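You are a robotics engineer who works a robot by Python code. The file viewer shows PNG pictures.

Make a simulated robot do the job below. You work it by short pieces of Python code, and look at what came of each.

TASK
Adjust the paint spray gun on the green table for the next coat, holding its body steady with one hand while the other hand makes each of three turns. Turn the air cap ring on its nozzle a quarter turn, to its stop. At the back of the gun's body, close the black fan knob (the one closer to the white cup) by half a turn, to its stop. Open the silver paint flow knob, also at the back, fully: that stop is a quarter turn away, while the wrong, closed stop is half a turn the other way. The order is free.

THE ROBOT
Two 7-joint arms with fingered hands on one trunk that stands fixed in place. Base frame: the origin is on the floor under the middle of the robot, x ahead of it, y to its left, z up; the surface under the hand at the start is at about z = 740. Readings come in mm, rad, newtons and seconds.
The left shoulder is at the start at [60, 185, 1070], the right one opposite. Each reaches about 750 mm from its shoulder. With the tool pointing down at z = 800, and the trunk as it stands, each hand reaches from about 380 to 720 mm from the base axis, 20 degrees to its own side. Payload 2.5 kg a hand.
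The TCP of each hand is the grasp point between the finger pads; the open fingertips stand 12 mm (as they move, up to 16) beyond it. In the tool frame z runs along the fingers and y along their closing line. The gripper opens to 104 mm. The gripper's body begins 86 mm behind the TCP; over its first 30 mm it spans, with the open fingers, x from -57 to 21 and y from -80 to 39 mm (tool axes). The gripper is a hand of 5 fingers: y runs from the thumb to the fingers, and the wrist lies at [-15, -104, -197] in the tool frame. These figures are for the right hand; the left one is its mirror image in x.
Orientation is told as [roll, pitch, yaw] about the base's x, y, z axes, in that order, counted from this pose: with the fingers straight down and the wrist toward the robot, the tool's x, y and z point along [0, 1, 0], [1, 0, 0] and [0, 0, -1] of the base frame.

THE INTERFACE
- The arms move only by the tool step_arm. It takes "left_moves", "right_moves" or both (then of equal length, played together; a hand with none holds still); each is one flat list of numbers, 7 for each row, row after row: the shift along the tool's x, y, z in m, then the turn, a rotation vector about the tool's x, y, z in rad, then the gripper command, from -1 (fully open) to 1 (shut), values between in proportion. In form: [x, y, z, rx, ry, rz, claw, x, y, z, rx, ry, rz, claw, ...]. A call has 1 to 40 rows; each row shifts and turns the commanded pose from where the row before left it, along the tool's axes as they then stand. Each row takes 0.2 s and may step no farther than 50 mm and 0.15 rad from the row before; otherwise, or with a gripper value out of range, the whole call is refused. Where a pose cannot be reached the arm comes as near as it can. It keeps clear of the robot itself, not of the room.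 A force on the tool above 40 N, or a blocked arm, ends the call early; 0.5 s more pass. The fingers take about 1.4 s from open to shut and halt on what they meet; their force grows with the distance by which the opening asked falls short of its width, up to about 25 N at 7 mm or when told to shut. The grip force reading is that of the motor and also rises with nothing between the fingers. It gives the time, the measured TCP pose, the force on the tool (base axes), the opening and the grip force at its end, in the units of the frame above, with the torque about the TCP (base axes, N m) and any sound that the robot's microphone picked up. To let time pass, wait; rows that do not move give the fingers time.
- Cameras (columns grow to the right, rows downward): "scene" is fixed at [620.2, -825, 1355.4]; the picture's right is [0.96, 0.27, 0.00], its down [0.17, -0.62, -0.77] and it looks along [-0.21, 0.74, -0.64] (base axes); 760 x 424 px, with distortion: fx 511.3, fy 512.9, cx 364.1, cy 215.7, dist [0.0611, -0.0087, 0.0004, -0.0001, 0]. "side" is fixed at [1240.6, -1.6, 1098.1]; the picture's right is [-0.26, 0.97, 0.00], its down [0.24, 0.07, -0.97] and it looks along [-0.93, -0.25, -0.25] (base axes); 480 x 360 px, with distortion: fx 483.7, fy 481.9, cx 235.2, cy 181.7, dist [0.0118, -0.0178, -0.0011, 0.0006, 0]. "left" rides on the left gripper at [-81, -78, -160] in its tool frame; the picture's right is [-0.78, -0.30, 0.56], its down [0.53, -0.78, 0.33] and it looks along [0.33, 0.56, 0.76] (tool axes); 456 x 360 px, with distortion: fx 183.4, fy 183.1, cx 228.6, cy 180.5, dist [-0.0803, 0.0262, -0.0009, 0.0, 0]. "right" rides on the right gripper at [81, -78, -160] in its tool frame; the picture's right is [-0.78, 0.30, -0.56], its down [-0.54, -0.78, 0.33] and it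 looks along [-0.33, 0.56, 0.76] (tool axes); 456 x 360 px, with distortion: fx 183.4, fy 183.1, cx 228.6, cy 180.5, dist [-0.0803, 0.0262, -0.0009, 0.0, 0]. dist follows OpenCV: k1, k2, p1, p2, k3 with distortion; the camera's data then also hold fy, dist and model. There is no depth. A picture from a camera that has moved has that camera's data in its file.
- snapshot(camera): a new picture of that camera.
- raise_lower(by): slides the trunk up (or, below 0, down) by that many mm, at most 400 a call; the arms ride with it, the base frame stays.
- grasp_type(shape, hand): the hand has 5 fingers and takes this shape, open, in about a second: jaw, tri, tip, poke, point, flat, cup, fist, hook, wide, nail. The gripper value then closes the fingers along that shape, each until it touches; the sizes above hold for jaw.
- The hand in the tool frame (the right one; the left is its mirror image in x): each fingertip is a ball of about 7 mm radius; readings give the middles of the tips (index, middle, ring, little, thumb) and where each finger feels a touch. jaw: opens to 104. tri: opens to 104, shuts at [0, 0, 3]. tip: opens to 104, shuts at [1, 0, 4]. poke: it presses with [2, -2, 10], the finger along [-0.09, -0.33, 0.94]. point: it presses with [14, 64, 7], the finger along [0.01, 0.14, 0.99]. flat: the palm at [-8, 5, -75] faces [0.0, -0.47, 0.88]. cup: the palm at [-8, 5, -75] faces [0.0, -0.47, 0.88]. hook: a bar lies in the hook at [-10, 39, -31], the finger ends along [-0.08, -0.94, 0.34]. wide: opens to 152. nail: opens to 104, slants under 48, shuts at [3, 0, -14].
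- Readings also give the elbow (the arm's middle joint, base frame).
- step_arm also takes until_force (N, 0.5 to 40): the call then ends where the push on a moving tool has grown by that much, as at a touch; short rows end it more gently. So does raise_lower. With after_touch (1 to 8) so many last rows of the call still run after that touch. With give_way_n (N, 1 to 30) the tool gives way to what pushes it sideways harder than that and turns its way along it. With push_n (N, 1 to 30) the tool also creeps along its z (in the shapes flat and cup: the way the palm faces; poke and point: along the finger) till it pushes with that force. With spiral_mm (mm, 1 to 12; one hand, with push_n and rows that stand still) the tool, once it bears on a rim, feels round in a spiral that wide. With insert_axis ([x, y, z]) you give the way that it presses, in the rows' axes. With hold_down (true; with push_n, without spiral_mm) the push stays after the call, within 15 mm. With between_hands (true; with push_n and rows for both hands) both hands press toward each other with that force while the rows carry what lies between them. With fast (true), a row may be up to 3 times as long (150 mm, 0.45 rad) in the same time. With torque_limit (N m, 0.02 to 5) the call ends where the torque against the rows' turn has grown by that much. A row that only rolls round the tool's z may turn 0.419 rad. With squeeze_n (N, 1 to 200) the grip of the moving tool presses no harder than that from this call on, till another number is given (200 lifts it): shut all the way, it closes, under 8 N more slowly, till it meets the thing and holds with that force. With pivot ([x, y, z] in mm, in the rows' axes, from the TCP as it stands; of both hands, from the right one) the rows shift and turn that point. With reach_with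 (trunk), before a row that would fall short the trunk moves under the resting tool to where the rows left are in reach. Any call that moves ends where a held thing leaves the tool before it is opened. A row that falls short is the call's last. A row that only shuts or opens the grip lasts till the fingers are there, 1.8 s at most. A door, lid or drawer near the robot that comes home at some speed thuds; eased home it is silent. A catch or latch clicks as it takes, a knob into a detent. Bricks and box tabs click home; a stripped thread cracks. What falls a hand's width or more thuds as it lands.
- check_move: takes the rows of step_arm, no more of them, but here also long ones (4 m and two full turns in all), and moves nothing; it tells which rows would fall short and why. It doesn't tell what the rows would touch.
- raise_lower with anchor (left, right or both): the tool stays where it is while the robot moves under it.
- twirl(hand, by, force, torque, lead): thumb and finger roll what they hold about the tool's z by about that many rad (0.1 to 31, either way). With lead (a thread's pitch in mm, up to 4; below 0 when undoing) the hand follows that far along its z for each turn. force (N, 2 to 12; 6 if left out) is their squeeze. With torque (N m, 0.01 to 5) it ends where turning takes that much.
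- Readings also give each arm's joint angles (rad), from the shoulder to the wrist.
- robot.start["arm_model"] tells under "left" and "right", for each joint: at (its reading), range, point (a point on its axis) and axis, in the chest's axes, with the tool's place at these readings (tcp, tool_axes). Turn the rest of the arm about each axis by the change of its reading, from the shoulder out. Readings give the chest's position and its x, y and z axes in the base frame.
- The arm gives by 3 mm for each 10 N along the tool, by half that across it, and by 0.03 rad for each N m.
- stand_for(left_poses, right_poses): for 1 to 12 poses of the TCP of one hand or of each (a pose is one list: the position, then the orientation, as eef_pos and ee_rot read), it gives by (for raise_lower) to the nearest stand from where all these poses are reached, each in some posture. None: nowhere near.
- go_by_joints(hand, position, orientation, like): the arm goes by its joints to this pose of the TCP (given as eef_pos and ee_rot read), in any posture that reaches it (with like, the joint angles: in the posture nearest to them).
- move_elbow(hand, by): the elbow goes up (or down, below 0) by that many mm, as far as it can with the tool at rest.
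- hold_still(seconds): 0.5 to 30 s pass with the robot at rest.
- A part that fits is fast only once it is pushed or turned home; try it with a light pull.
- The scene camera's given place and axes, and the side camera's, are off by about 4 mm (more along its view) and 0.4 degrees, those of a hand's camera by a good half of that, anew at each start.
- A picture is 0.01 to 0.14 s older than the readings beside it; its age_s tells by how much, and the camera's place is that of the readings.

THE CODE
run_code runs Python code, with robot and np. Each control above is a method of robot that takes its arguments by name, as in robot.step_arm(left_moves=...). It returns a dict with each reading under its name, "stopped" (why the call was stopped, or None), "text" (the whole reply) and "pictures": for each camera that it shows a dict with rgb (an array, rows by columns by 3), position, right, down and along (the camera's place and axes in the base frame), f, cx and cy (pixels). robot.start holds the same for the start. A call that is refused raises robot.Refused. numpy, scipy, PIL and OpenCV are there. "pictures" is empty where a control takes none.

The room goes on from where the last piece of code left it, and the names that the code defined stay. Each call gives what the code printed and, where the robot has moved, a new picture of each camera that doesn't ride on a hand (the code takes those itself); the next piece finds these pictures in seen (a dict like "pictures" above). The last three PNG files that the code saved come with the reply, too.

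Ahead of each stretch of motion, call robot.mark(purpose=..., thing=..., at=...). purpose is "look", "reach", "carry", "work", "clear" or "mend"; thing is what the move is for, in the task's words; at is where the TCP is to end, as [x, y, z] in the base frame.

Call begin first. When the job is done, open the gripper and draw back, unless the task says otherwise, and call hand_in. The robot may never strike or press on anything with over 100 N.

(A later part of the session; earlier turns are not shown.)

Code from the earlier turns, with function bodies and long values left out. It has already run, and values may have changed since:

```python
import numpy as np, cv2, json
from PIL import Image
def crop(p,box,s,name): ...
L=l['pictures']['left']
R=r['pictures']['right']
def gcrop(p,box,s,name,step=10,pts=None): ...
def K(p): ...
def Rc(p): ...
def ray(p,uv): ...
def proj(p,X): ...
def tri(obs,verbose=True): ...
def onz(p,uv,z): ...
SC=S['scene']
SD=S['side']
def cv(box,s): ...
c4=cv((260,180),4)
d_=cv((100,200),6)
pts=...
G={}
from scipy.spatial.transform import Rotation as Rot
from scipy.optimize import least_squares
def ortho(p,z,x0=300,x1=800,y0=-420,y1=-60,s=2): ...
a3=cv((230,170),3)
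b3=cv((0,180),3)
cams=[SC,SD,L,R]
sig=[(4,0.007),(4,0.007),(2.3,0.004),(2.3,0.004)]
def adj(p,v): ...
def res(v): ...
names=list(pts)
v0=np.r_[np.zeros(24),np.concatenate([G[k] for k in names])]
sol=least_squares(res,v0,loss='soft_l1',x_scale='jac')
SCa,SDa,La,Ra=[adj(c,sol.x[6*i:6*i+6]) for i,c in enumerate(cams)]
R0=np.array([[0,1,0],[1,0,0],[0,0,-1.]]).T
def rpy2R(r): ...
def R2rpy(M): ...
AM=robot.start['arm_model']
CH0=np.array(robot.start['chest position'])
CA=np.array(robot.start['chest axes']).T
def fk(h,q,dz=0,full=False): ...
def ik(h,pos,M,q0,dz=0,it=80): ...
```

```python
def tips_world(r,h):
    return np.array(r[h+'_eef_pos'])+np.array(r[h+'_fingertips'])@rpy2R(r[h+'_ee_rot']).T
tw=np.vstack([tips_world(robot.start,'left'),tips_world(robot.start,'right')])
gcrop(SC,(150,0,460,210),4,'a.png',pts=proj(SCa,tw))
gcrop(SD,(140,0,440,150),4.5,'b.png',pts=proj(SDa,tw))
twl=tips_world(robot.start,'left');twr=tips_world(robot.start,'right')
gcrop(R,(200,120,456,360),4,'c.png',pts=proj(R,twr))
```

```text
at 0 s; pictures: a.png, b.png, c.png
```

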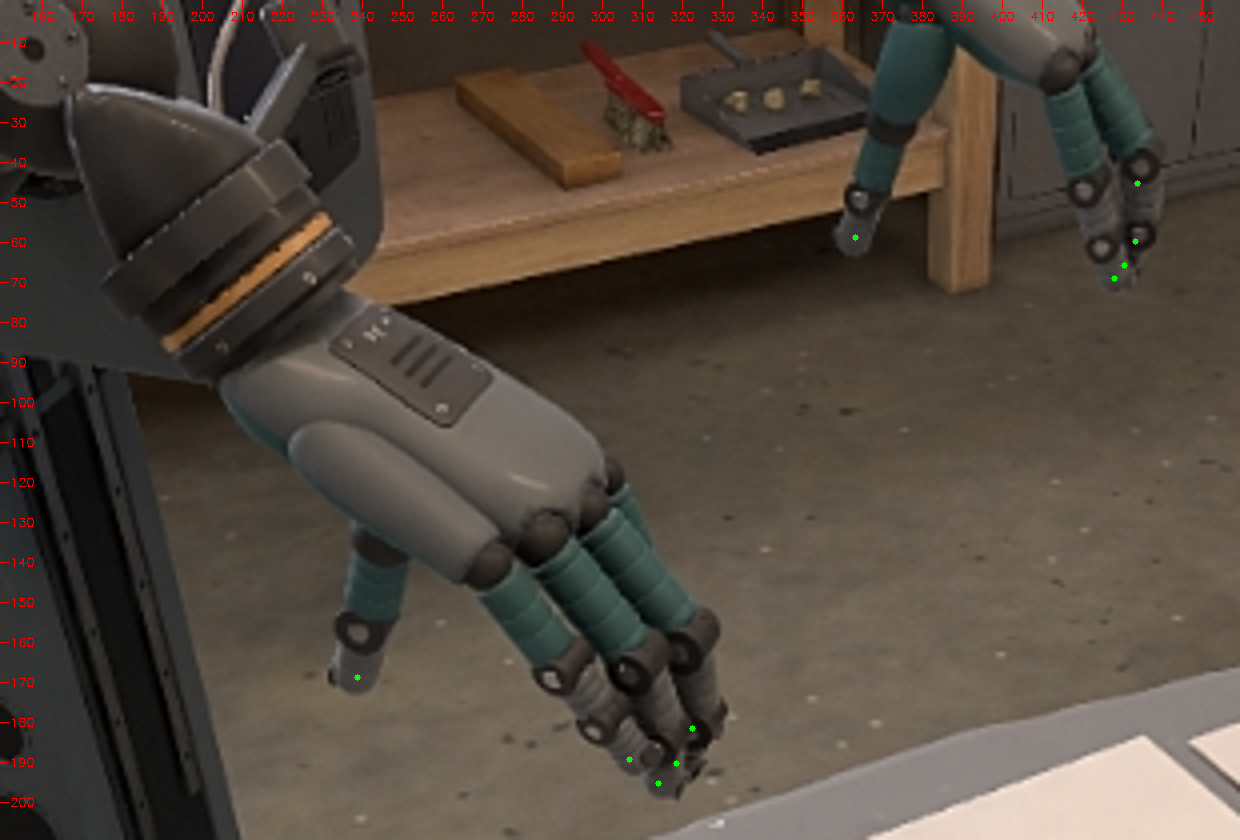

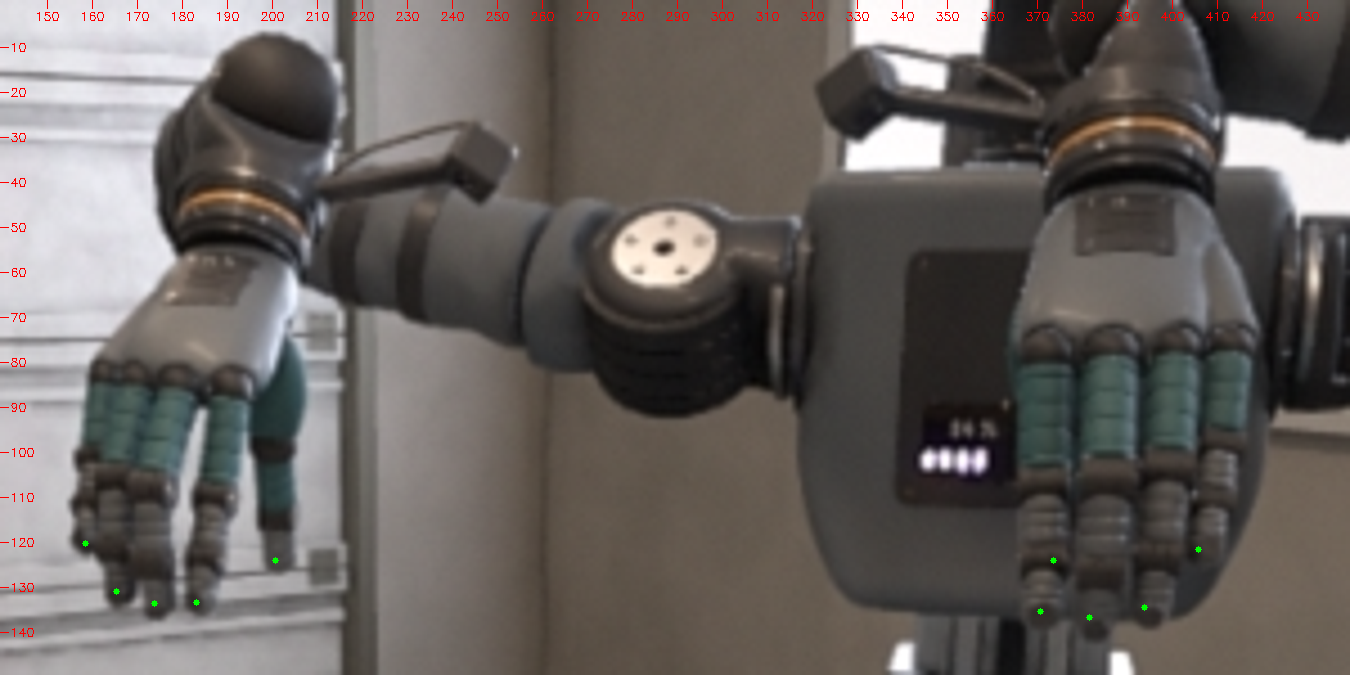

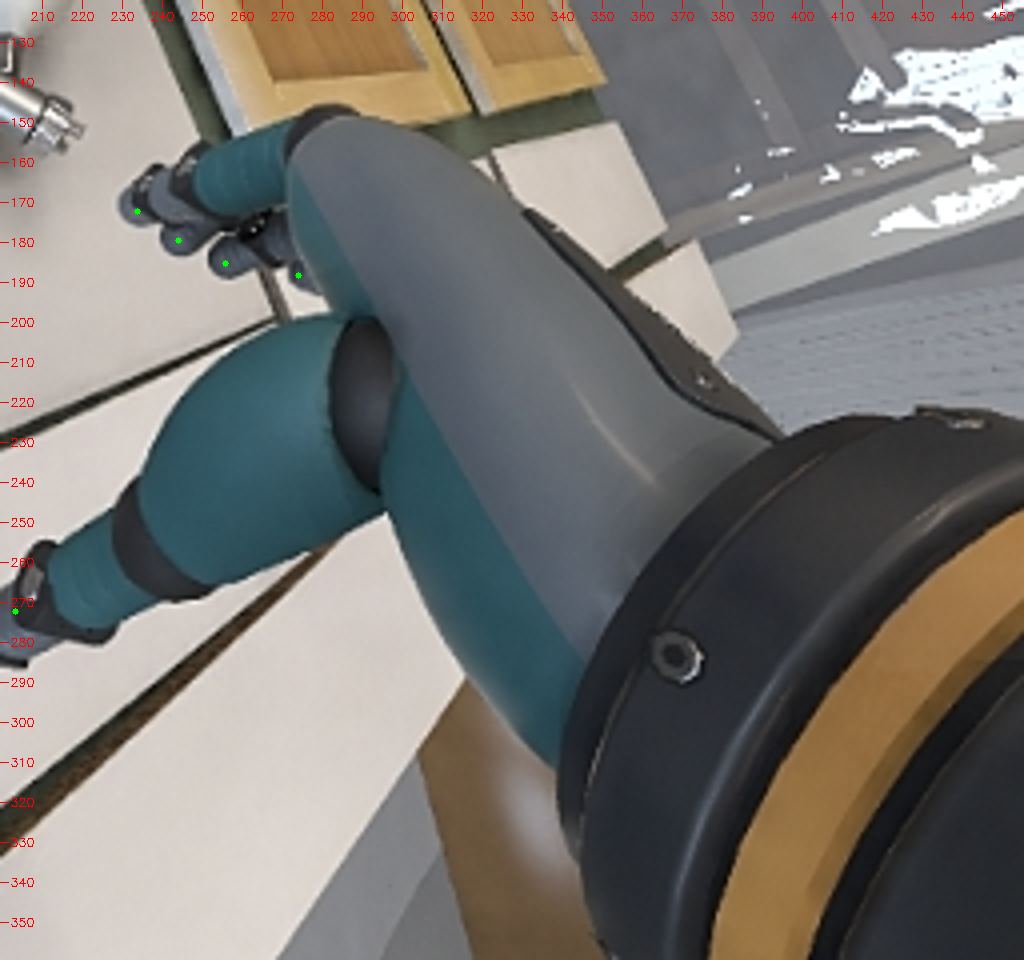

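```python
def nrm(v): v=np.array(v,float);return v/np.linalg.norm(v)
def circ(c,a,r,n=36):
    a=nrm(a);u=nrm(np.cross(a,[0.3,0.1,1]));v=np.cross(a,u);t=np.linspace(0,2*np.pi,n+1)
    return c+r*(np.outer(np.cos(t),u)+np.outer(np.sin(t),v))
# gun frame: columns f (forward), u (towards cup), n (lateral, up)
gf=nrm([0.125,-0.988,0.088]);gu=nrm([0.99,0.13,0.06]);gu=nrm(gu-gf*(gu@gf));gn=np.cross(gf,gu)
GR=np.c_[gf,gu,gn];GO=np.array([566.,-200.5,777.])
print(GR)
for k in names: print(k,((G[k]-GO)@GR).round(1))
```

```text
[[ 0.125  0.99  -0.071]
 [-0.988  0.131  0.08 ]
 [ 0.088  0.06   0.994]]
gauge [ -20.5 -151.6   27.5]
body_back_top [ 1.3 30.9 11.2]
body_back_bot [  1.7 -10.2  11.6]
pivot [61.  12.7 15.9]
hook_tip [-3.5 52.   2.6]
pad1 [ -0.5 -36.1  12. ]
pad2 [ 17.2 -37.5  13.2]
pad3 [  -1.8 -103.9   11.4]
pad4 [ -17.6 -104.5   12.3]
horn_top [141.4  -7.6  13.6]
horn_bot [142.4  -7.3 -11.3]
silver_end [-30.3   0.9   1.9]
black_end [-19.8  26.2   2.4]
trigger_tip [ 71.  -98.3   7.6]
corner1 [-221.4  -11.5  -12.1]
corner3 [  16.4 -300.8  -14.3]
corner4 [ -10.6 -341.5   -1.7]
at 0 s; pictures: none, as the robot has not moved
```

```python
GO=np.array([566.,-200.5,777.])+1.5*gn
MOD={'silver':dict(u=0.5,r=9,f=(-30,-3)),'black':dict(u=25.5,r=7.8,f=(-19,-3)),'barrel':dict(u=-7,r=15.5,f=(74,114)),'ring':dict(u=-7,r=18,f=(116,131))}
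def model_lines(GO,GR):
    Ls=[]
    for k,m in MOD.items():
        for f in m['f']: Ls.append(circ(GO+GR@[f,m['u'],0],GR[:,0],m['r']))
    return Ls
def ov(p,box,s,Ls,col=(0,255,0)):
    im=np.array(Image.fromarray(p['rgb']).crop(box).resize((int((box[2]-box[0])*s),int((box[3]-box[1])*s)),Image.BICUBIC)).copy()
    for l in Ls:
        uv=(proj(p,l)-box[:2]+0.5)*s
        cv2.polylines(im,[(uv*16).astype(np.int32)],False,col,1,cv2.LINE_AA,4)
    return im
Ls=model_lines(GO,GR)
Image.fromarray(np.hstack([ov(La,(325,50,435,150),8,Ls),ov(Ra,(140,85,230,185),8,Ls)])).save('a.png')
Image.fromarray(np.hstack([ov(SCa,(405,222,475,322),8,Ls),ov(SDa,(130,215,255,315),8,Ls)])).save('b.png')
```

```text
at 0 s; pictures: a.png, b.png
```

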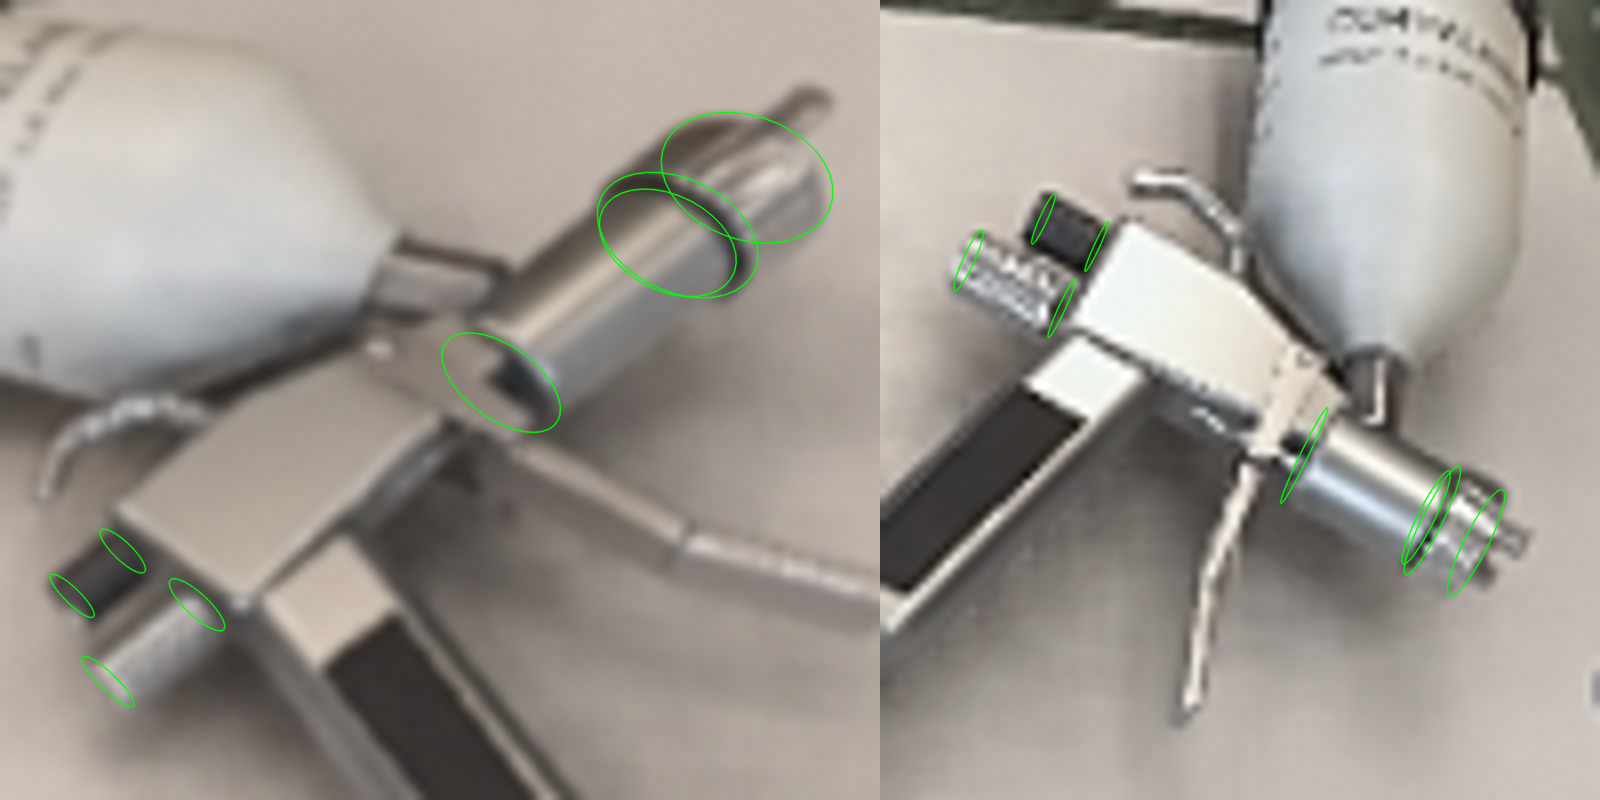

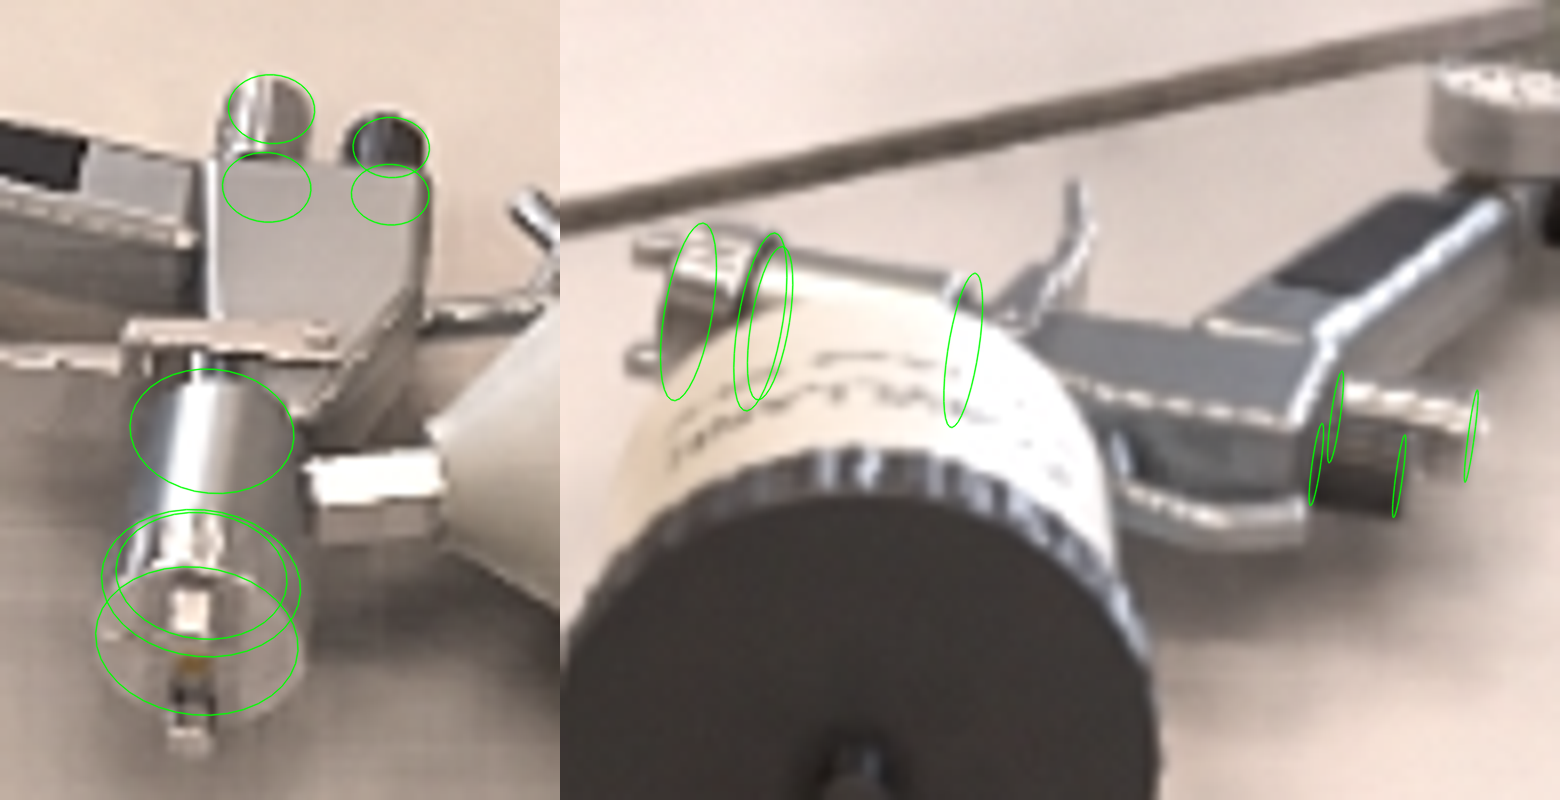

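```python
MOD['ring'].update(r=18.5);MOD['black'].update(r=8,u=25.2)
TZ=745.5
def caps2sph(caps,step=5):
    P=[];Rr=[];N=[]
    for n,a,b,r1,r2 in caps:
        a=np.array(a,float);b=np.array(b,float);k=max(2,int(np.linalg.norm(b-a)/step)+1)
        for t in np.linspace(0,1,k): P.append(a+(b-a)*t);Rr.append(r1+(r2-r1)*t);N.append(n)
    return np.array(P),np.array(Rr),np.array(N)
def hand_model(h,w,shape='jaw'):
    c=[('wrist',(-15,-104,-197),(-15,-62,-142),38,37),('cam',(84,-84,-168),(81,-78,-160),21,18),('camarm',(20,-70,-150),(75,-84,-168),8,8)]
    kn=[(11,24,-80),(-8,27,-82),(-27,24,-80),(-45,17,-80)]
    for k in kn: c.append(('palm',(-15+(k[0]+15)*0.5,-42,-118),k,17,12))
    y=w/2+7;tp=[(6,y,4),(-11,y,4),(-27.5,y+1,0),(-42.5,y+1,-12-7*w/104)]
    if shape=='tip': tp[0]=(1,y,4)
    for i,(k,t) in enumerate(zip(kn,tp)):
        k=np.array(k,float);t=np.array(t,float)
        if shape=='tip' and i>0:
            m=k+[0,4,42];t=k+[0,-28,50]
        else: m=(k+t)/2+[0,16-6*w/104,0]
        c+= [('f%d'%i,k,m,10,9),('f%d'%i,m,t,9,7)]
    t=np.array([0,-y,3.]);m=np.array([3,-22-w*0.23,-50])
    c+=[('thumb',(5,-30,-98),m,19,13),('thumb',m,t,11,7)]
    P,Rr,N=caps2sph(c)
    if h=='left': P=P*[-1,1,1]
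    return P,Rr,N
def gun_model():
    cd=nrm([-0.37,0.93,0]);s0=np.array([90,8,0.])
    c=[('silver',(-23,0.5,0),(-5,0.5,0),9,9),('black',(-13,25.2,0),(-5,25.2,0),8,8),('barrel',(85,-7,0),(105,-7,0),15.5,15.5),
       ('ring',(123,-7,0),(124,-7,0),18.5,18.5),('horn',(130,-7,12),(139,-7,12),4,4),('horn',(130,-7,-12),(139,-7,-12),4,4),
       ('handle',(13,-20,0),(-11,-105,0),14,14),('trigger',(61,-10,0),(62,-60,0),6,6),('trigger',(62,-60,0),(71,-98,0),6,6),
       ('hook',(26,34,0),(22,56,0),3,3),('hook',(22,56,0),(8,60,0),3,3),('hook',(8,60,0),(-3,52,0),3,3),
       ('gauge',(-20,-152,12),(-20,-152,11),22,22),('regknob',(-35,-148,0),(-45,-146,0),8,8),('coupler',(-14,-120,0),(-42,-240,0),8,12),
       ('cup',s0,s0+cd*25,7,7),('cup',s0+cd*28,s0+cd*82,9,42),('cup',s0+cd*82,s0+cd*135,42,45)]
    for u in (0,11,22): c.append(('block',(11,u,0),(62-u*0.7,u,0),13,13))
    return caps2sph(c,4)
GM=gun_model()
def place(m,p,M): return (m[0]@M.T+p,m[1],m[2])
def clear(A,B,skip=()):
    D=np.linalg.norm(A[0][:,None]-B[0][None],axis=2)-A[1][:,None]-B[1][None]
    out={}
    for n in set(B[2]):
        if n in skip: continue
        d=D[:,B[2]==n];i=np.unravel_index(d.argmin(),d.shape);out[str(n)]=(round(float(d.min())),str(A[2][i[0]]))
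    return sorted(out.items(),key=lambda kv:kv[1][0])[:4]
def tclear(A): d=A[0][:,2]-A[1]-TZ;return round(float(d.min())),str(A[2][d.argmin()])
def frame(y,z):
    z=nrm(z);y=nrm(np.array(y)-z*(z@y));return np.c_[np.cross(y,z),y,z]
def rv(a,deg): return Rot.from_rotvec(nrm(a)*np.radians(deg)).as_matrix()
def ring_pose(psi,beta,f=123.5):
    C=GO+GR@[f,-7,0];ps=np.radians(psi);b=np.radians(beta)
    r=GR@[0,np.cos(ps),np.sin(ps)];t=GR@[0,np.sin(ps),-np.cos(ps)]
    M=frame(t,-np.sin(b)*r-np.cos(b)*GR[:,0]);return C-M@[0.5,0,3],M
HD=nrm([-17.1,-68.4,0]);HF=np.array([-HD[1],HD[0],0])   # handle down direction, handle forward normal (gun frame)
HC=lambda u: np.array([8.3,-36.8,0])+HD*(u+36.8)/HD[1]
def left_handle(u,alpha,roll):
    M=frame(GR@HF,-GR[:,2]);M=rv(GR@HD,-roll)@rv(GR@HF,-alpha)@M
    return GO+GR@HC(u)-M@[2,0,4],M
ql=np.array(robot.start['left_joint angles']);qr=np.array(robot.start['right_joint angles'])
def track(h,poses,q,dz=0,n=8):
    out=[];p0,M0=fk(h,q,dz)
    for p,M in poses:
        w=Rot.from_matrix(M@M0.T).as_rotvec()
        for t in np.linspace(0,1,n+1)[1:]:
            q,e1,e2=ik(h,p0+(p-p0)*t,Rot.from_rotvec(w*t).as_matrix()@M0,q,dz,30)
        _,_,P,_=fk(h,q,dz,True);out.append((q.round(2),round(e1,1),round(e2,3),round(np.linalg.norm(P[5]-P[1])),P[3].round()));p0,M0=p,M
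    return out
Gw=place(GM,GO,GR)
for al,ro in [(0,0),(15,0),(20,0),(15,10),(15,-10),(-15,0)]:
    p,M=left_handle(-72,al,ro);print(al,ro,p.round(),M[:,2].round(2),track('left',[(p,M)],ql),clear(place(hand_model('left',45),p,M),Gw))
for be in (60,75,90):
    ps=[ring_pose(s,be) for s in (100,85,70,60,115,135,145)]
    for s,(p,M),o in zip((100,85,70,60,115,135,145),ps,track('right',ps,qr)):
        H=place(hand_model('right',45,'tip'),p,M);print(be,s,o,clear(H,Gw,('ring',))[:2],tclear(H))
```

```text
0 0 [ 492. -209.  778.] [ 0.07 -0.08 -0.99] [(array([ 1.38, -0.22, -1.68,  0.62,  2.09, -0.85, -1.09]), np.float64(18.7), np.float64(0.054), 512, array([ 314.,  106., 1018.]))] [('handle', (7, 'thumb')), ('trigger', (14, 'f2')), ('block', (24, 'f3')), ('barrel', (37, 'f3'))]
15 0 [ 493. -209.  778.] [-0.19 -0.05 -0.98] [(array([ 1.38, -0.3 , -1.74,  0.38,  2.36, -1.07, -1.17]), np.float64(38.5), np.float64(0.108), 523, array([ 307.,   86., 1019.]))] [('handle', (7, 'thumb')), ('trigger', (10, 'f3')), ('block', (17, 'f3')), ('barrel', (30, 'f3'))]
20 0 [ 494. -209.  779.] [-0.27 -0.04 -0.96] [(array([ 1.3 , -0.22, -1.4 ,  0.54,  1.96, -1.13, -1.  ]), np.float64(51.9), np.float64(0.146), 517, array([ 311.,  107., 1003.]))] [('handle', (7, 'thumb')), ('trigger', (9, 'f3')), ('block', (15, 'f3')), ('barrel', (27, 'f3'))]
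15 10 [ 493. -210.  778.] [-0.17  0.12 -0.98] [(array([ 1.28, -0.13, -1.36,  0.82,  1.61, -1.11, -0.69]), np.float64(63.7), np.float64(0.18), 498, array([315., 131., 998.]))] [('trigger', (7, 'f3')), ('handle', (7, 'thumb')), ('block', (16, 'f3')), ('barrel', (25, 'f3'))]
15 -10 [ 493. -208.  778.] [-0.21 -0.21 -0.95] [(array([ 1.32, -0.28, -1.67,  0.33,  2.46, -1.09, -1.35]), np.float64(35.1), np.float64(0.088), 524, array([ 306.,   90., 1006.]))] [('handle', (7, 'thumb')), ('trigger', (14, 'f2')), ('block', (19, 'f3')), ('barrel', (34, 'f3'))]
-15 0 [ 491. -209.  777.] [ 0.32 -0.11 -0.94] [(array([ 1.33, -0.15, -1.64,  0.9 ,  1.67, -0.65, -0.88]), np.float64(0.0), np.float64(0.0), 490, array([ 316.,  125., 1007.]))] [('handle', (7, 'thumb')), ('trigger', (16, 'f2')), ('block', (35, 'f3')), ('coupler', (36, 'f0'))]
60 100 (array([ 1.12,  1.19, -1.41,  1.44, -1.61,  0.36, -2.86]), np.float64(23.7), np.float64(0.22), 421, array([ 168., -429., 1022.])) [('horn', (6, 'f1')), ('barrel', (12, 'f0'))] (29, 'thumb')
60 85 (array([ 1.07,  1.07, -1.16,  1.27, -1.6 ,  0.79, -2.86]), np.float64(26.2), np.float64(0.212), 446, array([ 191., -414., 1008.])) [('horn', (6, 'f1')), ('barrel', (12, 'f0'))] (35, 'f0')
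60 70 (array([ 1.18,  0.92, -1.16,  1.04, -1.59,  1.1 , -2.86]), np.float64(35.6), np.float64(0.188), 476, array([ 228., -389., 1010.])) [('horn', (7, 'f1')), ('barrel', (12, 'f0'))] (27, 'f0')
60 60 (array([ 1.39,  0.82, -1.48,  0.9 , -1.41,  1.17, -2.86]), np.float64(48.1), np.float64(0.167), 490, array([ 256., -369., 1037.])) [('horn', (8, 'f1')), ('barrel', (12, 'f0'))] (23, 'f0')
60 115 (array([ 0.71,  1.19, -1.05,  1.54, -1.83,  0.08, -2.86]), np.float64(39.4), np.float64(0.206), 405, array([ 143., -429.,  988.])) [('horn', (8, 'f1')), ('barrel', (12, 'f0'))] (22, 'thumb')
60 135 (array([ 0.55,  1.19, -1.05,  1.52, -1.87, -0.37, -2.95]), np.float64(45.0), np.float64(0.235), 408, array([ 130., -429.,  975.])) [('horn', (10, 'f1')), ('barrel', (12, 'f0'))] (14, 'thumb')
60 145 (array([ 0.49,  1.16, -1.05,  1.5 , -1.87, -0.56, -2.98]), np.float64(52.2), np.float64(0.27), 411, array([ 128., -426.,  966.])) [('horn', (11, 'f0')), ('barrel', (12, 'f0'))] (11, 'thumb')
75 100 (array([ 1.46,  1.12, -1.86,  1.39, -1.57,  0.29, -2.93]), np.float64(9.7), np.float64(0.049), 430, array([ 194., -419., 1050.])) [('horn', (9, 'f1')), ('barrel', (12, 'f0'))] (30, 'thumb')
75 85 (array([ 1.36,  1.02, -1.55,  1.23, -1.62,  0.74, -2.93]), np.float64(10.3), np.float64(0.088), 453, array([ 215., -405., 1038.])) [('horn', (9, 'f1')), ('barrel', (12, 'f0'))] (35, 'f0')
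75 70 (array([ 1.4 ,  0.86, -1.5 ,  1.  , -1.61,  1.06, -2.93]), np.float64(20.7), np.float64(0.118), 480, array([ 249., -377., 1039.])) [('horn', (10, 'f1')), ('barrel', (12, 'f0'))] (27, 'f0')
75 60 (array([ 1.42,  0.75, -1.5 ,  0.85, -1.6 ,  1.22, -2.93]), np.float64(33.3), np.float64(0.14), 495, array([ 269., -355., 1040.])) [('horn', (11, 'f1')), ('barrel', (12, 'f0'))] (22, 'f0')
75 115 (array([ 1.56,  1.12, -2.2 ,  1.36, -1.95, -0.23, -2.51]), np.float64(0.0), np.float64(0.0), 434, array([ 192., -421., 1058.])) [('horn', (11, 'f1')), ('barrel', (12, 'f0'))] (22, 'thumb')
75 135 (array([ 1.23,  1.11, -2.01,  1.25, -1.77, -0.7 , -2.85]), np.float64(0.0), np.float64(0.0), 449, array([ 186., -419., 1016.])) [('barrel', (12, 'f0')), ('horn', (12, 'f0'))] (14, 'thumb')
75 145 (array([ 1.1 ,  1.03, -1.99,  1.11, -1.75, -0.96, -2.86]), np.float64(0.0), np.float64(0.0), 468, array([ 195., -407.,  993.])) [('horn', (11, 'thumb')), ('barrel', (12, 'f0'))] (11, 'thumb')
90 100 (array([ 0.69,  0.96, -0.67,  1.48, -2.3 ,  0.78, -2.92]), np.float64(0.0), np.float64(0.0), 415, array([ 178., -398.,  952.])) [('barrel', (12, 'f0')), ('horn', (12, 'f1'))] (30, 'thumb')
90 85 (array([ 1.04,  0.88, -0.98,  1.26, -2.11,  1.02, -2.98]), np.float64(0.0), np.float64(0.0), 448, array([ 225., -383.,  987.])) [('barrel', (12, 'f0')), ('horn', (12, 'f1'))] (35, 'f0')
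90 70 (array([ 1.51,  0.75, -1.71,  0.96, -1.67,  1.04, -2.98]), np.float64(8.3), np.float64(0.049), 484, array([ 270., -355., 1055.])) [('barrel', (12, 'f0')), ('horn', (13, 'f1'))] (27, 'f0')
90 60 (array([ 1.52,  0.66, -1.71,  0.82, -1.66,  1.2 , -2.98]), np.float64(22.7), np.float64(0.122), 498, array([ 285., -336., 1056.])) [('barrel', (12, 'f0')), ('horn', (13, 'thumb'))] (22, 'f0')
90 115 (array([ 0.74,  1.15, -1.04,  1.57, -2.82,  0.33, -2.21]), np.float64(0.0), np.float64(0.0), 400, array([ 153., -424.,  983.])) [('barrel', (12, 'f0')), ('horn', (14, 'f1'))] (22, 'thumb')
90 135 (array([ 0.14,  0.8 , -0.24,  1.49, -2.83, -0.02, -2.73]), np.float64(0.0), np.float64(0.0), 413, array([ 106., -375.,  883.])) [('barrel', (12, 'f0')), ('horn', (12, 'thumb'))] (14, 'thumb')
90 145 (array([ 0.12,  0.7 , -0.2 ,  1.36, -2.84, -0.29, -2.81]), np.float64(0.0), np.float64(0.0), 434, array([ 104., -356.,  865.])) [('horn', (11, 'thumb')), ('barrel', (12, 'f0'))] (11, 'thumb')
at 0 s; pictures: none, as the robot has not moved
```

```python
rng=np.random.default_rng(0)
def margin(h,q):
    lo,hi=np.array(AM[h]['range']).T;return float(np.min(np.minimum(q-lo,hi-q)))
def allsol(h,p,M,dz=0,n=24):
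    lo,hi=np.array(AM[h]['range']).T;out=[]
    for i in range(n):
        q0=np.array([rng.uniform(0.3,1.8),rng.uniform(0,1.2),rng.uniform(-1.8,0.3),rng.uniform(0.8,1.8),rng.uniform(-2.5,2.5),rng.uniform(-1.5,1.5),rng.uniform(-2.5,2.5)])
        q,e1,e2=ik(h,p,M,q0,dz,40)
        if e1<1 and e2<0.005: out.append(q)
    return out
def show(h,p,M,dz=0):
    s=allsol(h,p,M,dz)
    for sg in (1,-1):
        c=[q for q in s if q[5]*sg>0 and q[2]<0.6]
        if c:
            q=max(c,key=lambda q:margin(h,q));P=fk(h,q,dz,True)[2];print('   ',q.round(2),'m',round(margin(h,q),2),'elbow',P[3].round(),'reach',round(np.linalg.norm(P[5]-P[1])))
for be in (60,85):
    for s in (65,100,135):
        print('ring',be,s);show('right',*ring_pose(s,be))
def right_handle(u,alpha,roll,sg):
    M=frame(sg*GR@HF,-GR[:,2]);M=rv(GR@HD,-roll)@rv(GR@HF,-alpha)@M
    return GO+GR@HC(u)-M@[-2,0,4],M
print('a');show('right',*right_handle(-58,0,0,-1))
print('b');show('right',*right_handle(-30,0,0,1))
```

```text
ring 60 65
ring 60 100
    [ 1.31  1.02 -1.71  0.96 -0.43  0.6   2.31] m 0.7 elbow [ 212. -405. 1027.] reach 484
    [ 0.71  0.79 -0.34  0.96  1.58 -0.98 -0.49] m 0.93 elbow [ 202. -372.  935.] reach 484
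ring 60 135
    [ 0.68  0.95 -0.97  0.85  0.14  0.8   1.24] m 0.82 elbow [ 176. -395.  944.] reach 495
    [ 0.48  0.49  0.33  0.85  1.81 -1.09 -1.38] m 0.82 elbow [ 185. -319.  871.] reach 495
ring 85 65
    [ 1.32  0.51 -1.01  0.5   1.12 -1.31 -0.17] m 0.47 elbow [ 299. -303. 1020.] reach 519
ring 85 100
    [ 1.17  1.11 -1.42  1.42 -2.    0.49 -2.78] m 0.22 elbow [ 189. -418. 1020.] reach 424
    [ 0.97  1.08 -1.12  1.42  1.1  -0.58  0.27] m 1.09 elbow [ 183. -415.  996.] reach 424
ring 85 135
    [ 0.79  1.16 -1.38  1.42  1.58  0.49 -0.24] m 1.09 elbow [ 153. -424.  984.] reach 424
    [ 0.13  0.67 -0.04  1.43  1.93 -0.26 -1.3 ] m 0.94 elbow [ 108. -351.  862.] reach 424
a
    [ 1.42  0.83 -1.66  1.19 -1.05  1.06  1.83] m 0.9 elbow [ 256. -370. 1040.] reach 458
    [ 1.24  0.82 -1.33  1.18  1.88 -1.19 -1.25] m 0.82 elbow [ 250. -368. 1010.] reach 458
b
    [ 1.58  0.23 -2.08  0.98 -1.79  1.67 -0.66] m 0.34 elbow [ 327. -229. 1064.] reach 482
at 0 s; pictures: none, as the robot has not moved
```

```python
def knob_pose(O,Rg,name,phi,f=None,back=0):
    m=MOD[name];f={'black':-12.5,'silver':-22}[name] if f is None else f
    C=O+Rg@[f-back,m['u'],0];a=np.radians(phi)
    th=Rg@[0,-np.cos(a),np.sin(a)];M=frame(-th,Rg[:,0]);return C-M@[-0.5,0,3.5],M
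pb,Mb=right_handle(-29,0,0,1)
print(pb,clear(place(hand_model('right',45),pb,Mb),Gw),clear(place(hand_model('right',28),pb,Mb),Gw))
def present(d,yaw,roll):
    Q=rv([0,0,1],yaw)@rv(GR[:,1]*[1,1,0],roll)
    p=pb+d;return p,Q@Mb,p+Q@(GO-pb),Q@GR
qb=np.array([1.58,0.23,-2.08,0.98,1.35,-1.67,2.48])
qh=np.array([1.33,-0.15,-1.64,0.9,1.67,-0.65,-0.88])
for d,yaw,roll in [((-60,20,70),15,15),((-70,30,70),25,15),((-90,40,70),15,10),((-90,0,70),30,20),((-110,60,70),10,15)]:
    p,M,O,Rg=present(np.array(d),yaw,roll);g=place(GM,O,Rg);HR=place(hand_model('right',28),p,M)
    print('==',d,yaw,roll,Rg[:,0].round(2),'gun-table',tclear(g),track('right',[(p,M)],qb)[0])
    ps=[knob_pose(O,Rg,'black',ph) for ph in (90,135,90,45)]+[knob_pose(O,Rg,'silver',ph) for ph in (45,135)]
    for (pp,MM),o in zip(ps,track('left',ps,qh)):
        H=place(hand_model('left',22,'tip'),pp,MM);print('  ',o,tclear(H),clear(H,HR)[:1],clear(H,g)[1:2])
```

```text
[ 540.174 -214.203  781.792] [('silver', (4, 'thumb')), ('trigger', (7, 'f0')), ('handle', (8, 'f0')), ('block', (8, 'f0'))] [('handle', (0, 'f0')), ('silver', (6, 'thumb')), ('block', (6, 'f0')), ('trigger', (13, 'f0'))]
== (-60, 20, 70) 15 15 [ 0.37 -0.91 -0.17] gun-table (58, 'cup') (array([ 1.82,  0.59, -1.96,  1.59,  1.45, -1.66,  2.4 ]), np.float64(0.0), np.float64(0.0), 397, array([ 290., -319., 1122.]))
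   (array([ 1.76,  0.15, -2.14,  1.53,  1.36, -0.31, -2.69]), np.float64(9.2), np.float64(0.048), 406, array([ 327.,  209., 1109.])) (73, 'f0') [('thumb', (20, 'f3'))] [('silver', (8, 'f2'))]
   (array([ 1.3 ,  0.3 , -1.54,  1.55,  1.41, -0.65, -2.69]), np.float64(32.7), np.float64(0.33), 403, array([ 315.,  245., 1001.])) (78, 'f0') [('thumb', (18, 'f3'))] [('black', (3, 'thumb'))]
   (array([ 1.76,  0.15, -2.14,  1.53,  1.36, -0.31, -2.69]), np.float64(9.2), np.float64(0.048), 406, array([ 327.,  209., 1109.])) (73, 'f0') [('thumb', (20, 'f3'))] [('silver', (8, 'f2'))]
   (array([ 1.62,  0.14, -2.1 ,  1.65,  0.29, -0.74, -2.43]), np.float64(0.0), np.float64(0.0), 386, array([ 330.,  206., 1074.])) (60, 'f3') [('thumb', (18, 'thumb'))] [('black', (3, 'thumb'))]
   (array([ 1.62,  0.15, -2.1 ,  1.76,  0.26, -0.84, -2.4 ]), np.float64(0.0), np.float64(0.0), 365, array([ 330.,  209., 1074.])) (61, 'f3') [('thumb', (-1, 'thumb'))] [('black', (4, 'f0'))]
   (array([ 0.99,  0.21, -1.01,  1.53,  1.39, -1.12, -2.74]), np.float64(32.7), np.float64(0.149), 406, array([289., 225., 932.])) (78, 'f0') [('thumb', (7, 'f0'))] [('black', (5, 'thumb'))]
== (-70, 30, 70) 25 15 [ 0.52 -0.83 -0.17] gun-table (58, 'cup') (array([ 1.85,  0.61, -1.97,  1.7 ,  1.41, -1.61,  2.32]), np.float64(0.0), np.float64(0.0), 377, array([ 285., -326., 1126.]))
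   (array([ 1.75,  0.2 , -2.09,  1.67,  1.05, -0.47, -2.29]), np.float64(0.0), np.float64(0.0), 383, array([ 326.,  223., 1108.])) (73, 'f0') [('thumb', (20, 'f3'))] [('silver', (8, 'f2'))]
   (array([ 1.23,  0.34, -1.41,  1.4 ,  1.83, -0.76, -2.96]), np.float64(0.0), np.float64(0.0), 427, array([307., 258., 986.])) (78, 'f0') [('thumb', (18, 'f3'))] [('black', (3, 'thumb'))]
   (array([ 1.45,  0.3 , -1.71,  1.67,  1.01, -0.75, -2.59]), np.float64(0.0), np.float64(0.0), 383, array([ 321.,  247., 1035.])) (73, 'f0') [('thumb', (20, 'f3'))] [('silver', (8, 'f2'))]
   (array([ 1.47,  0.18, -1.93,  1.78,  0.28, -1.09, -2.51]), np.float64(0.0), np.float64(0.0), 362, array([ 327.,  215., 1035.])) (60, 'f3') [('thumb', (18, 'thumb'))] [('black', (3, 'thumb'))]
   (array([ 1.45,  0.16, -1.93,  1.86,  0.26, -1.19, -2.48]), np.float64(0.0), np.float64(0.0), 346, array([ 327.,  210., 1032.])) (61, 'f3') [('thumb', (-1, 'thumb'))] [('black', (4, 'f0'))]
   (array([ 1.26,  0.38, -1.48,  1.54,  1.78, -0.68, -2.83]), np.float64(0.0), np.float64(0.0), 405, array([306., 268., 993.])) (78, 'f0') [('thumb', (7, 'f0'))] [('black', (5, 'thumb'))]
== (-90, 40, 70) 15 10 [ 0.38 -0.92 -0.09] gun-table (63, 'cup') (array([ 1.84,  0.54, -1.97,  1.75,  1.44, -1.73,  2.6 ]), np.float64(0.0), np.float64(0.0), 368, array([ 295., -308., 1127.]))
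   (array([ 1.79,  0.24, -2.22,  1.67,  1.  , -0.18, -2.36]), np.float64(0.0), np.float64(0.0), 381, array([ 322.,  235., 1115.])) (67, 'f0') [('thumb', (20, 'f3'))] [('silver', (8, 'f2'))]
   (array([ 1.83,  0.08, -2.54,  1.3 ,  0.69,  0.71, -1.25]), np.float64(0.0), np.float64(0.0), 442, array([ 325.,  196., 1125.])) (72, 'f0') [('thumb', (18, 'f3'))] [('black', (3, 'thumb'))]
   (array([ 1.87,  0.17, -2.34,  1.67,  0.51, -0.1 , -1.77]), np.float64(0.0), np.float64(0.0), 382, array([ 321.,  218., 1136.])) (67, 'f0') [('thumb', (20, 'f3'))] [('silver', (8, 'f2'))]
   (array([ 1.74,  0.12, -2.32,  1.82,  0.01, -0.84, -1.98]), np.float64(0.0), np.float64(0.0), 353, array([ 329.,  202., 1101.])) (54, 'f3') [('thumb', (18, 'thumb'))] [('black', (3, 'thumb'))]
   (array([ 1.73,  0.11, -2.32,  1.92,  0.01, -0.94, -1.98]), np.float64(0.0), np.float64(0.0), 333, array([ 329.,  201., 1101.])) (54, 'f3') [('thumb', (-1, 'thumb'))] [('black', (4, 'f0'))]
   (array([ 1.86,  0.14, -2.5 ,  1.46,  0.71,  0.6 , -1.31]), np.float64(0.0), np.float64(0.0), 417, array([ 323.,  210., 1131.])) (71, 'f0') [('thumb', (7, 'f0'))] [('black', (5, 'thumb'))]
== (-90, 0, 70) 30 20 [ 0.58 -0.77 -0.26] gun-table (54, 'cup') (array([ 1.88,  0.79, -1.98,  1.79,  1.42, -1.55,  2.15]), np.float64(0.0), np.float64(0.0), 359, array([ 256., -364., 1124.]))
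   (array([ 1.78,  0.07, -2.03,  1.67,  1.1 , -0.66, -2.16]), np.float64(0.0), np.float64(0.0), 382, array([ 327.,  185., 1117.])) (79, 'f0') [('thumb', (20, 'f3'))] [('silver', (8, 'f2'))]
   (array([ 1.51,  0.27, -1.76,  1.51,  1.85, -0.52, -2.58]), np.float64(0.0), np.float64(0.0), 409, array([ 325.,  238., 1049.])) (84, 'f0') [('thumb', (18, 'f3'))] [('black', (3, 'thumb'))]
   (array([ 1.82,  0.04, -2.08,  1.67,  1.12, -0.62, -2.12]), np.float64(0.0), np.float64(0.0), 382, array([ 325.,  180., 1127.])) (79, 'f0') [('thumb', (20, 'f3'))] [('silver', (8, 'f2'))]
   (array([ 1.9 , -0.23, -2.27,  1.74,  0.67, -1.03, -2.06]), np.float64(0.0), np.float64(0.0), 369, array([ 310.,  109., 1141.])) (67, 'f3') [('thumb', (18, 'thumb'))] [('black', (3, 'thumb'))]
   (array([ 1.91, -0.27, -2.24,  1.8 ,  0.68, -1.11, -2.02]), np.float64(0.0), np.float64(0.0), 358, array([ 306.,   99., 1143.])) (68, 'f3') [('thumb', (-1, 'thumb'))] [('black', (4, 'f0'))]
   (array([ 1.58,  0.26, -1.86,  1.62,  1.76, -0.42, -2.39]), np.float64(0.1), np.float64(0.0), 390, array([ 326.,  235., 1067.])) (85, 'f0') [('thumb', (7, 'f0'))] [('black', (5, 'thumb'))]
== (-110, 60, 70) 10 15 [ 0.29 -0.94 -0.17] gun-table (58, 'cup') (array([ 1.82,  0.55, -1.91,  1.78,  1.53, -1.74,  2.71]), np.float64(0.0), np.float64(0.0), 362, array([ 295., -310., 1123.]))
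   (array([ 1.87,  0.27, -2.26,  1.73,  1.57, -0.2 , -2.95]), np.float64(1.7), np.float64(0.009), 371, array([ 316.,  243., 1136.])) (73, 'f0') [('thumb', (20, 'f3'))] [('silver', (8, 'f2'))]
   (array([ 1.06,  0.37, -1.13,  1.56,  1.66, -1.08, -2.95]), np.float64(24.3), np.float64(0.115), 402, array([290., 266., 952.])) (78, 'f0') [('thumb', (18, 'f3'))] [('black', (3, 'thumb'))]
   (array([ 1.87,  0.27, -2.26,  1.73,  1.57, -0.2 , -2.95]), np.float64(1.7), np.float64(0.009), 371, array([ 316.,  243., 1136.])) (73, 'f0') [('thumb', (20, 'f3'))] [('silver', (8, 'f2'))]
   (array([ 1.57,  0.37, -2.05,  1.92,  0.18, -0.77, -2.54]), np.float64(0.0), np.float64(0.0), 335, array([ 319.,  265., 1060.])) (60, 'f3') [('thumb', (18, 'thumb'))] [('black', (3, 'thumb'))]
   (array([ 1.55,  0.38, -2.05,  2.02,  0.15, -0.87, -2.52]), np.float64(0.0), np.float64(0.0), 313, array([ 317.,  270., 1056.])) (61, 'f3') [('thumb', (-1, 'thumb'))] [('black', (4, 'f0'))]
   (array([ 1.12,  0.45, -1.26,  1.71,  1.67, -0.94, -2.84]), np.float64(25.3), np.float64(0.124), 375, array([289., 286., 967.])) (78, 'f0') [('thumb', (7, 'f0'))] [('black', (5, 'thumb'))]
at 0 s; pictures: none, as the robot has not moved
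```

```python
from scipy.interpolate import CubicSpline, PchipInterpolator
ST=dict(robot.start)
def upd(r):
    ST.update({k:v for k,v in r.items() if k!='pictures'});return r
def cur(h): return np.array(ST[h+'_eef_pos'],float),rpy2R(ST[h+'_ee_rot'])
def gcmd(w): return float(np.clip(1-w/52,-1,1))
def to_rows(start,poses,gs):
    p0,M0=start;out=[]
    for (p,M),g in zip(poses,gs):
        out+=list(M0.T@(p-p0)/1000)+list(Rot.from_matrix(M0.T@M).as_rotvec())+[float(g)];p0,M0=p,M
    return [float(x) for x in out]
def path(start,wps,v=35,w=0.13,n=None,ease=True):
    P=np.array([start[0]]+[a[0] for a in wps]);M0=start[1]
    Wv=np.array([np.zeros(3)]+[Rot.from_matrix(a[1]@M0.T).as_rotvec() for a in wps])
    d=np.maximum(np.linalg.norm(np.diff(P,axis=0),axis=1)/v,np.linalg.norm(np.diff(Wv,axis=0),axis=1)/w)+1e-6
    s=np.r_[0,np.cumsum(d)];f=PchipInterpolator(s,np.c_[P,Wv])
    k=n or max(2,int(np.ceil(s[-1]*1.25)))
    while True:
        t=np.linspace(0,1,k+1)[1:]
        if ease: t=0.5*t+0.5*(3*t**2-2*t**3)
        X=f(t*s[-1]);ps=[(x[:3],Rot.from_rotvec(x[3:]).as_matrix()@M0) for x in X]
        r=np.array(to_rows(start,ps,[0]*k)).reshape(-1,7)
        if n or (np.linalg.norm(r[:,:3],axis=1).max()<0.049 and np.linalg.norm(r[:,3:6],axis=1).max()<0.148): return ps
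        k+=1
def rep(r,hs=('left','right')):
    upd(r);print('t',r.get('t'),'stopped:',r['stopped'])
    for h in hs:
        print(h,r[h+'_eef_pos'],r[h+'_ee_rot'],'F',r[h+'_wrist_force'],'T',r[h+'_torque'],'w',r[h+'_gripper_width'],'ff',r[h+'_finger_force'],'q',r[h+'_joint angles'])
    extra=[l for l in r['text'].split('\n') if not any(l.startswith(a) for a in ['t:','left_e','right_e','left_w','right_w','left_tor','right_tor','left_g','right_g','left_finger_','right_finger_','left_j','right_j','left_sh','right_sh','chest a','trunk'])]
    print('\n'.join(extra))
def back(pose,d): return pose[0]-pose[1][:,2]*d,pose[1]
pl,Ml=left_handle(-76,-16,-4);pl=pl-GR[:,2]*3
LH=place(hand_model('left',29),pl,Ml)
print(pl,R2rpy(Ml),clear(place(hand_model('left',54),pl,Ml),Gw),tclear(LH))
for be in (75,85):
  for s in (65,100,135):
    H=place(hand_model('right',55,'tip'),*ring_pose(s,be));print(be,s,clear(H,LH)[:2],clear(H,Gw)[:3],tclear(H))
pre=back((pl,Ml),55)
ps=path(cur('left'),[(pre[0]+[-10,25,45],rv([0,0,1],15)@Ml),pre]);print(len(ps))
rw=to_rows(cur('left'),ps+[(pl,Ml)],[0]*(len(ps)+1))
print(robot.check_move(left_moves=rw)['text'])
hl=[np.array([GO+GR@(HC(u)+HF*a+[0,0,b]) for u,a in [(-14,14.5),(-116,14.5),(-116,-14.5),(-14,-14.5)]]) for b in (11,-11)]
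Image.fromarray(np.hstack([ov(La,(340,105,420,185),8,hl),ov(Ra,(110,105,190,185),8,hl)])).save('a.png')
```

```text
[ 487.506 -208.227  773.832] [ 0.36  -0.141 -1.696] [('handle', (12, 'thumb')), ('trigger', (14, 'f2')), ('coupler', (35, 'f0')), ('block', (39, 'f3'))] (16, 'thumb')
75 65 [('f3', (84, 'thumb')), ('f2', (84, 'thumb'))] [('ring', (9, 'thumb')), ('horn', (10, 'f1')), ('barrel', (16, 'f0'))] (23, 'f0')
75 100 [('palm', (79, 'cam')), ('f3', (80, 'thumb'))] [('ring', (9, 'thumb')), ('horn', (9, 'f1')), ('barrel', (16, 'f0'))] (28, 'thumb')
75 135 [('f0', (79, 'cam')), ('palm', (79, 'cam'))] [('ring', (9, 'thumb')), ('horn', (14, 'f1')), ('barrel', (16, 'f0'))] (11, 'thumb')
85 65 [('f3', (79, 'thumb')), ('f2', (83, 'thumb'))] [('ring', (9, 'thumb')), ('horn', (13, 'f1')), ('barrel', (16, 'f0'))] (23, 'f0')
85 100 [('palm', (54, 'cam')), ('f1', (56, 'cam'))] [('ring', (9, 'thumb')), ('horn', (12, 'f1')), ('barrel', (16, 'f0'))] (28, 'thumb')
85 135 [('palm', (54, 'cam')), ('f0', (55, 'cam'))] [('ring', (9, 'thumb')), ('barrel', (16, 'f0')), ('horn', (16, 'f1'))] (11, 'thumb')
17
every row is in reach
left fingertips at the last pose, as now bent (base frame): [[475.0, -265.0, 777.0], [491.0, -267.0, 783.0], [505.0, -268.0, 792.0], [513.0, -263.0, 815.0], [494.0, -150.0, 764.0]]
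at 0 s; pictures: scene, side, a.png
```

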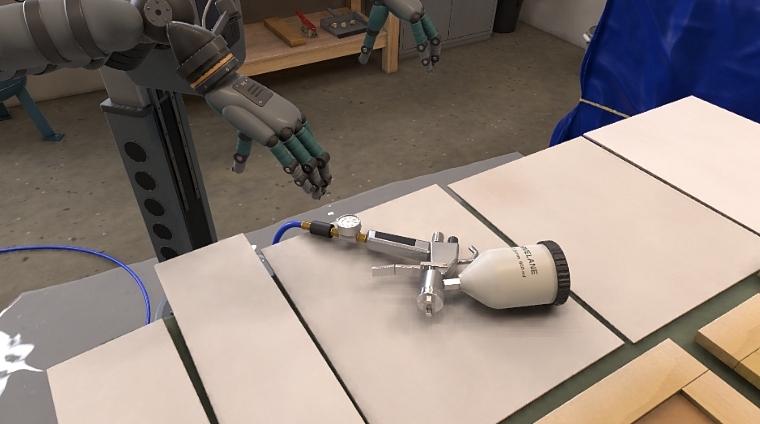

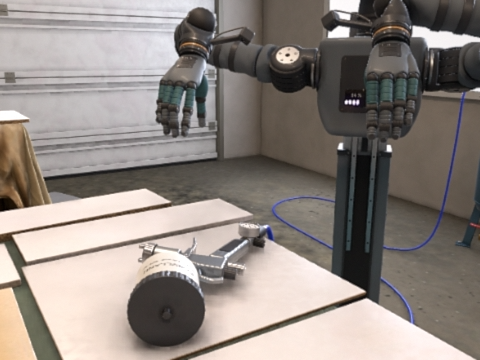

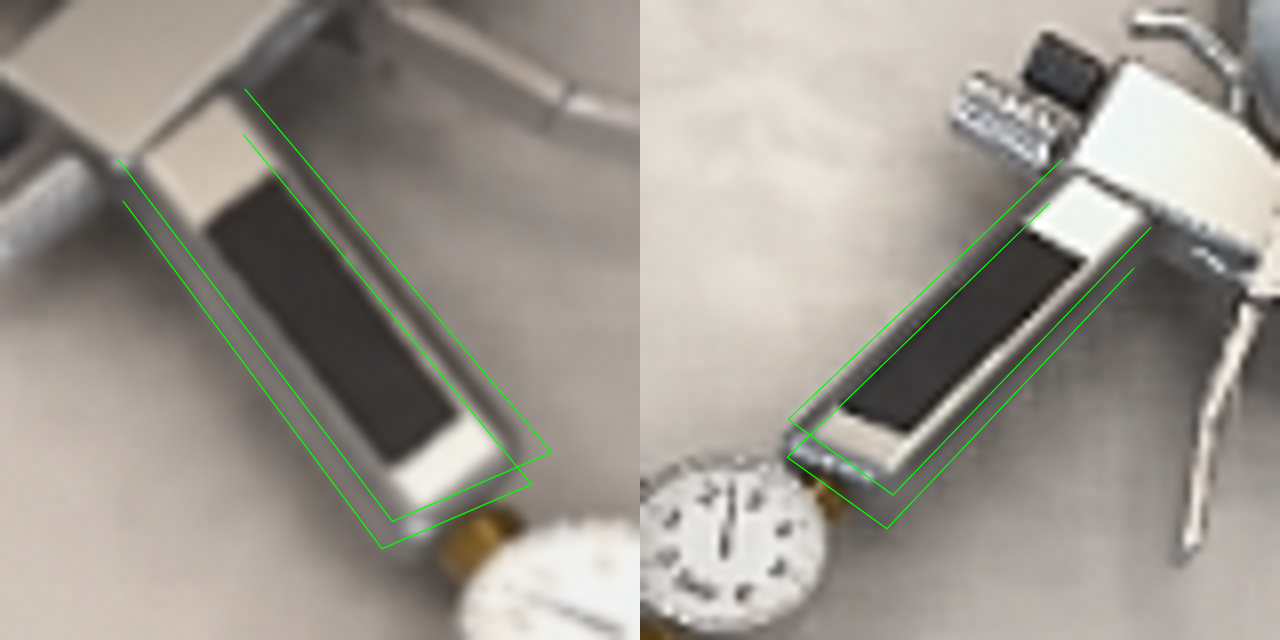

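```python
robot.mark(purpose='reach',thing="the spray gun's body (grip), to hold it steady",at=pl.round(1).tolist())
gs=np.linspace(-1,gcmd(52),len(ps))
r=robot.step_arm(left_moves=to_rows(cur('left'),ps,gs));rep(r)
print('target',pre[0],R2rpy(pre[1]))
L1=robot.snapshot(camera='left')['pictures']['left']
Ls=model_lines(GO,GR)+hl
Image.fromarray(ov(L1,(100,40,400,300),4,Ls)).save('a.png')
```

```text
t 4.7 stopped: None
left [467.5, -197.7, 823.7] [0.364, -0.139, -1.694] F [-0.4, 0.0, -0.8] T [-0.01, -0.01, 0.0] w 51.4 ff 0.1 q [1.459, 0.035, -1.686, 1.281, 1.564, -0.567, -0.576]
right [361.5, -327.0, 966.2] [0.003, 0.003, -0.002] F [-0.3, -0.2, 0.5] T [0.02, 0.0, -0.02] w 103.6 ff 0.1 q [0.787, 1.854, -0.494, 2.238, -1.555, 1.127, -2.569]
left_fingertips: [[-6.7, 32.7, 4.0], [11.1, 32.2, 4.0], [27.1, 34.1, 0.6], [42.8, 35.7, -12.4], [-0.2, -33.5, 3.6]]
right_fingertips: [[6.0, 57.8, 3.2], [-11.5, 58.9, 4.3], [-28.0, 59.2, 0.1], [-42.2, 56.3, -19.0], [0.0, -58.2, 1.9]]
left joints allow a turn about the tool's z of: [0.698, 0.0]
chest position: [4.4, -3.1, 1069.8]
target [ 469.199 -198.662  824.806] [ 0.36  -0.141 -1.696]
at 5 s; pictures: scene, side, a.png
```

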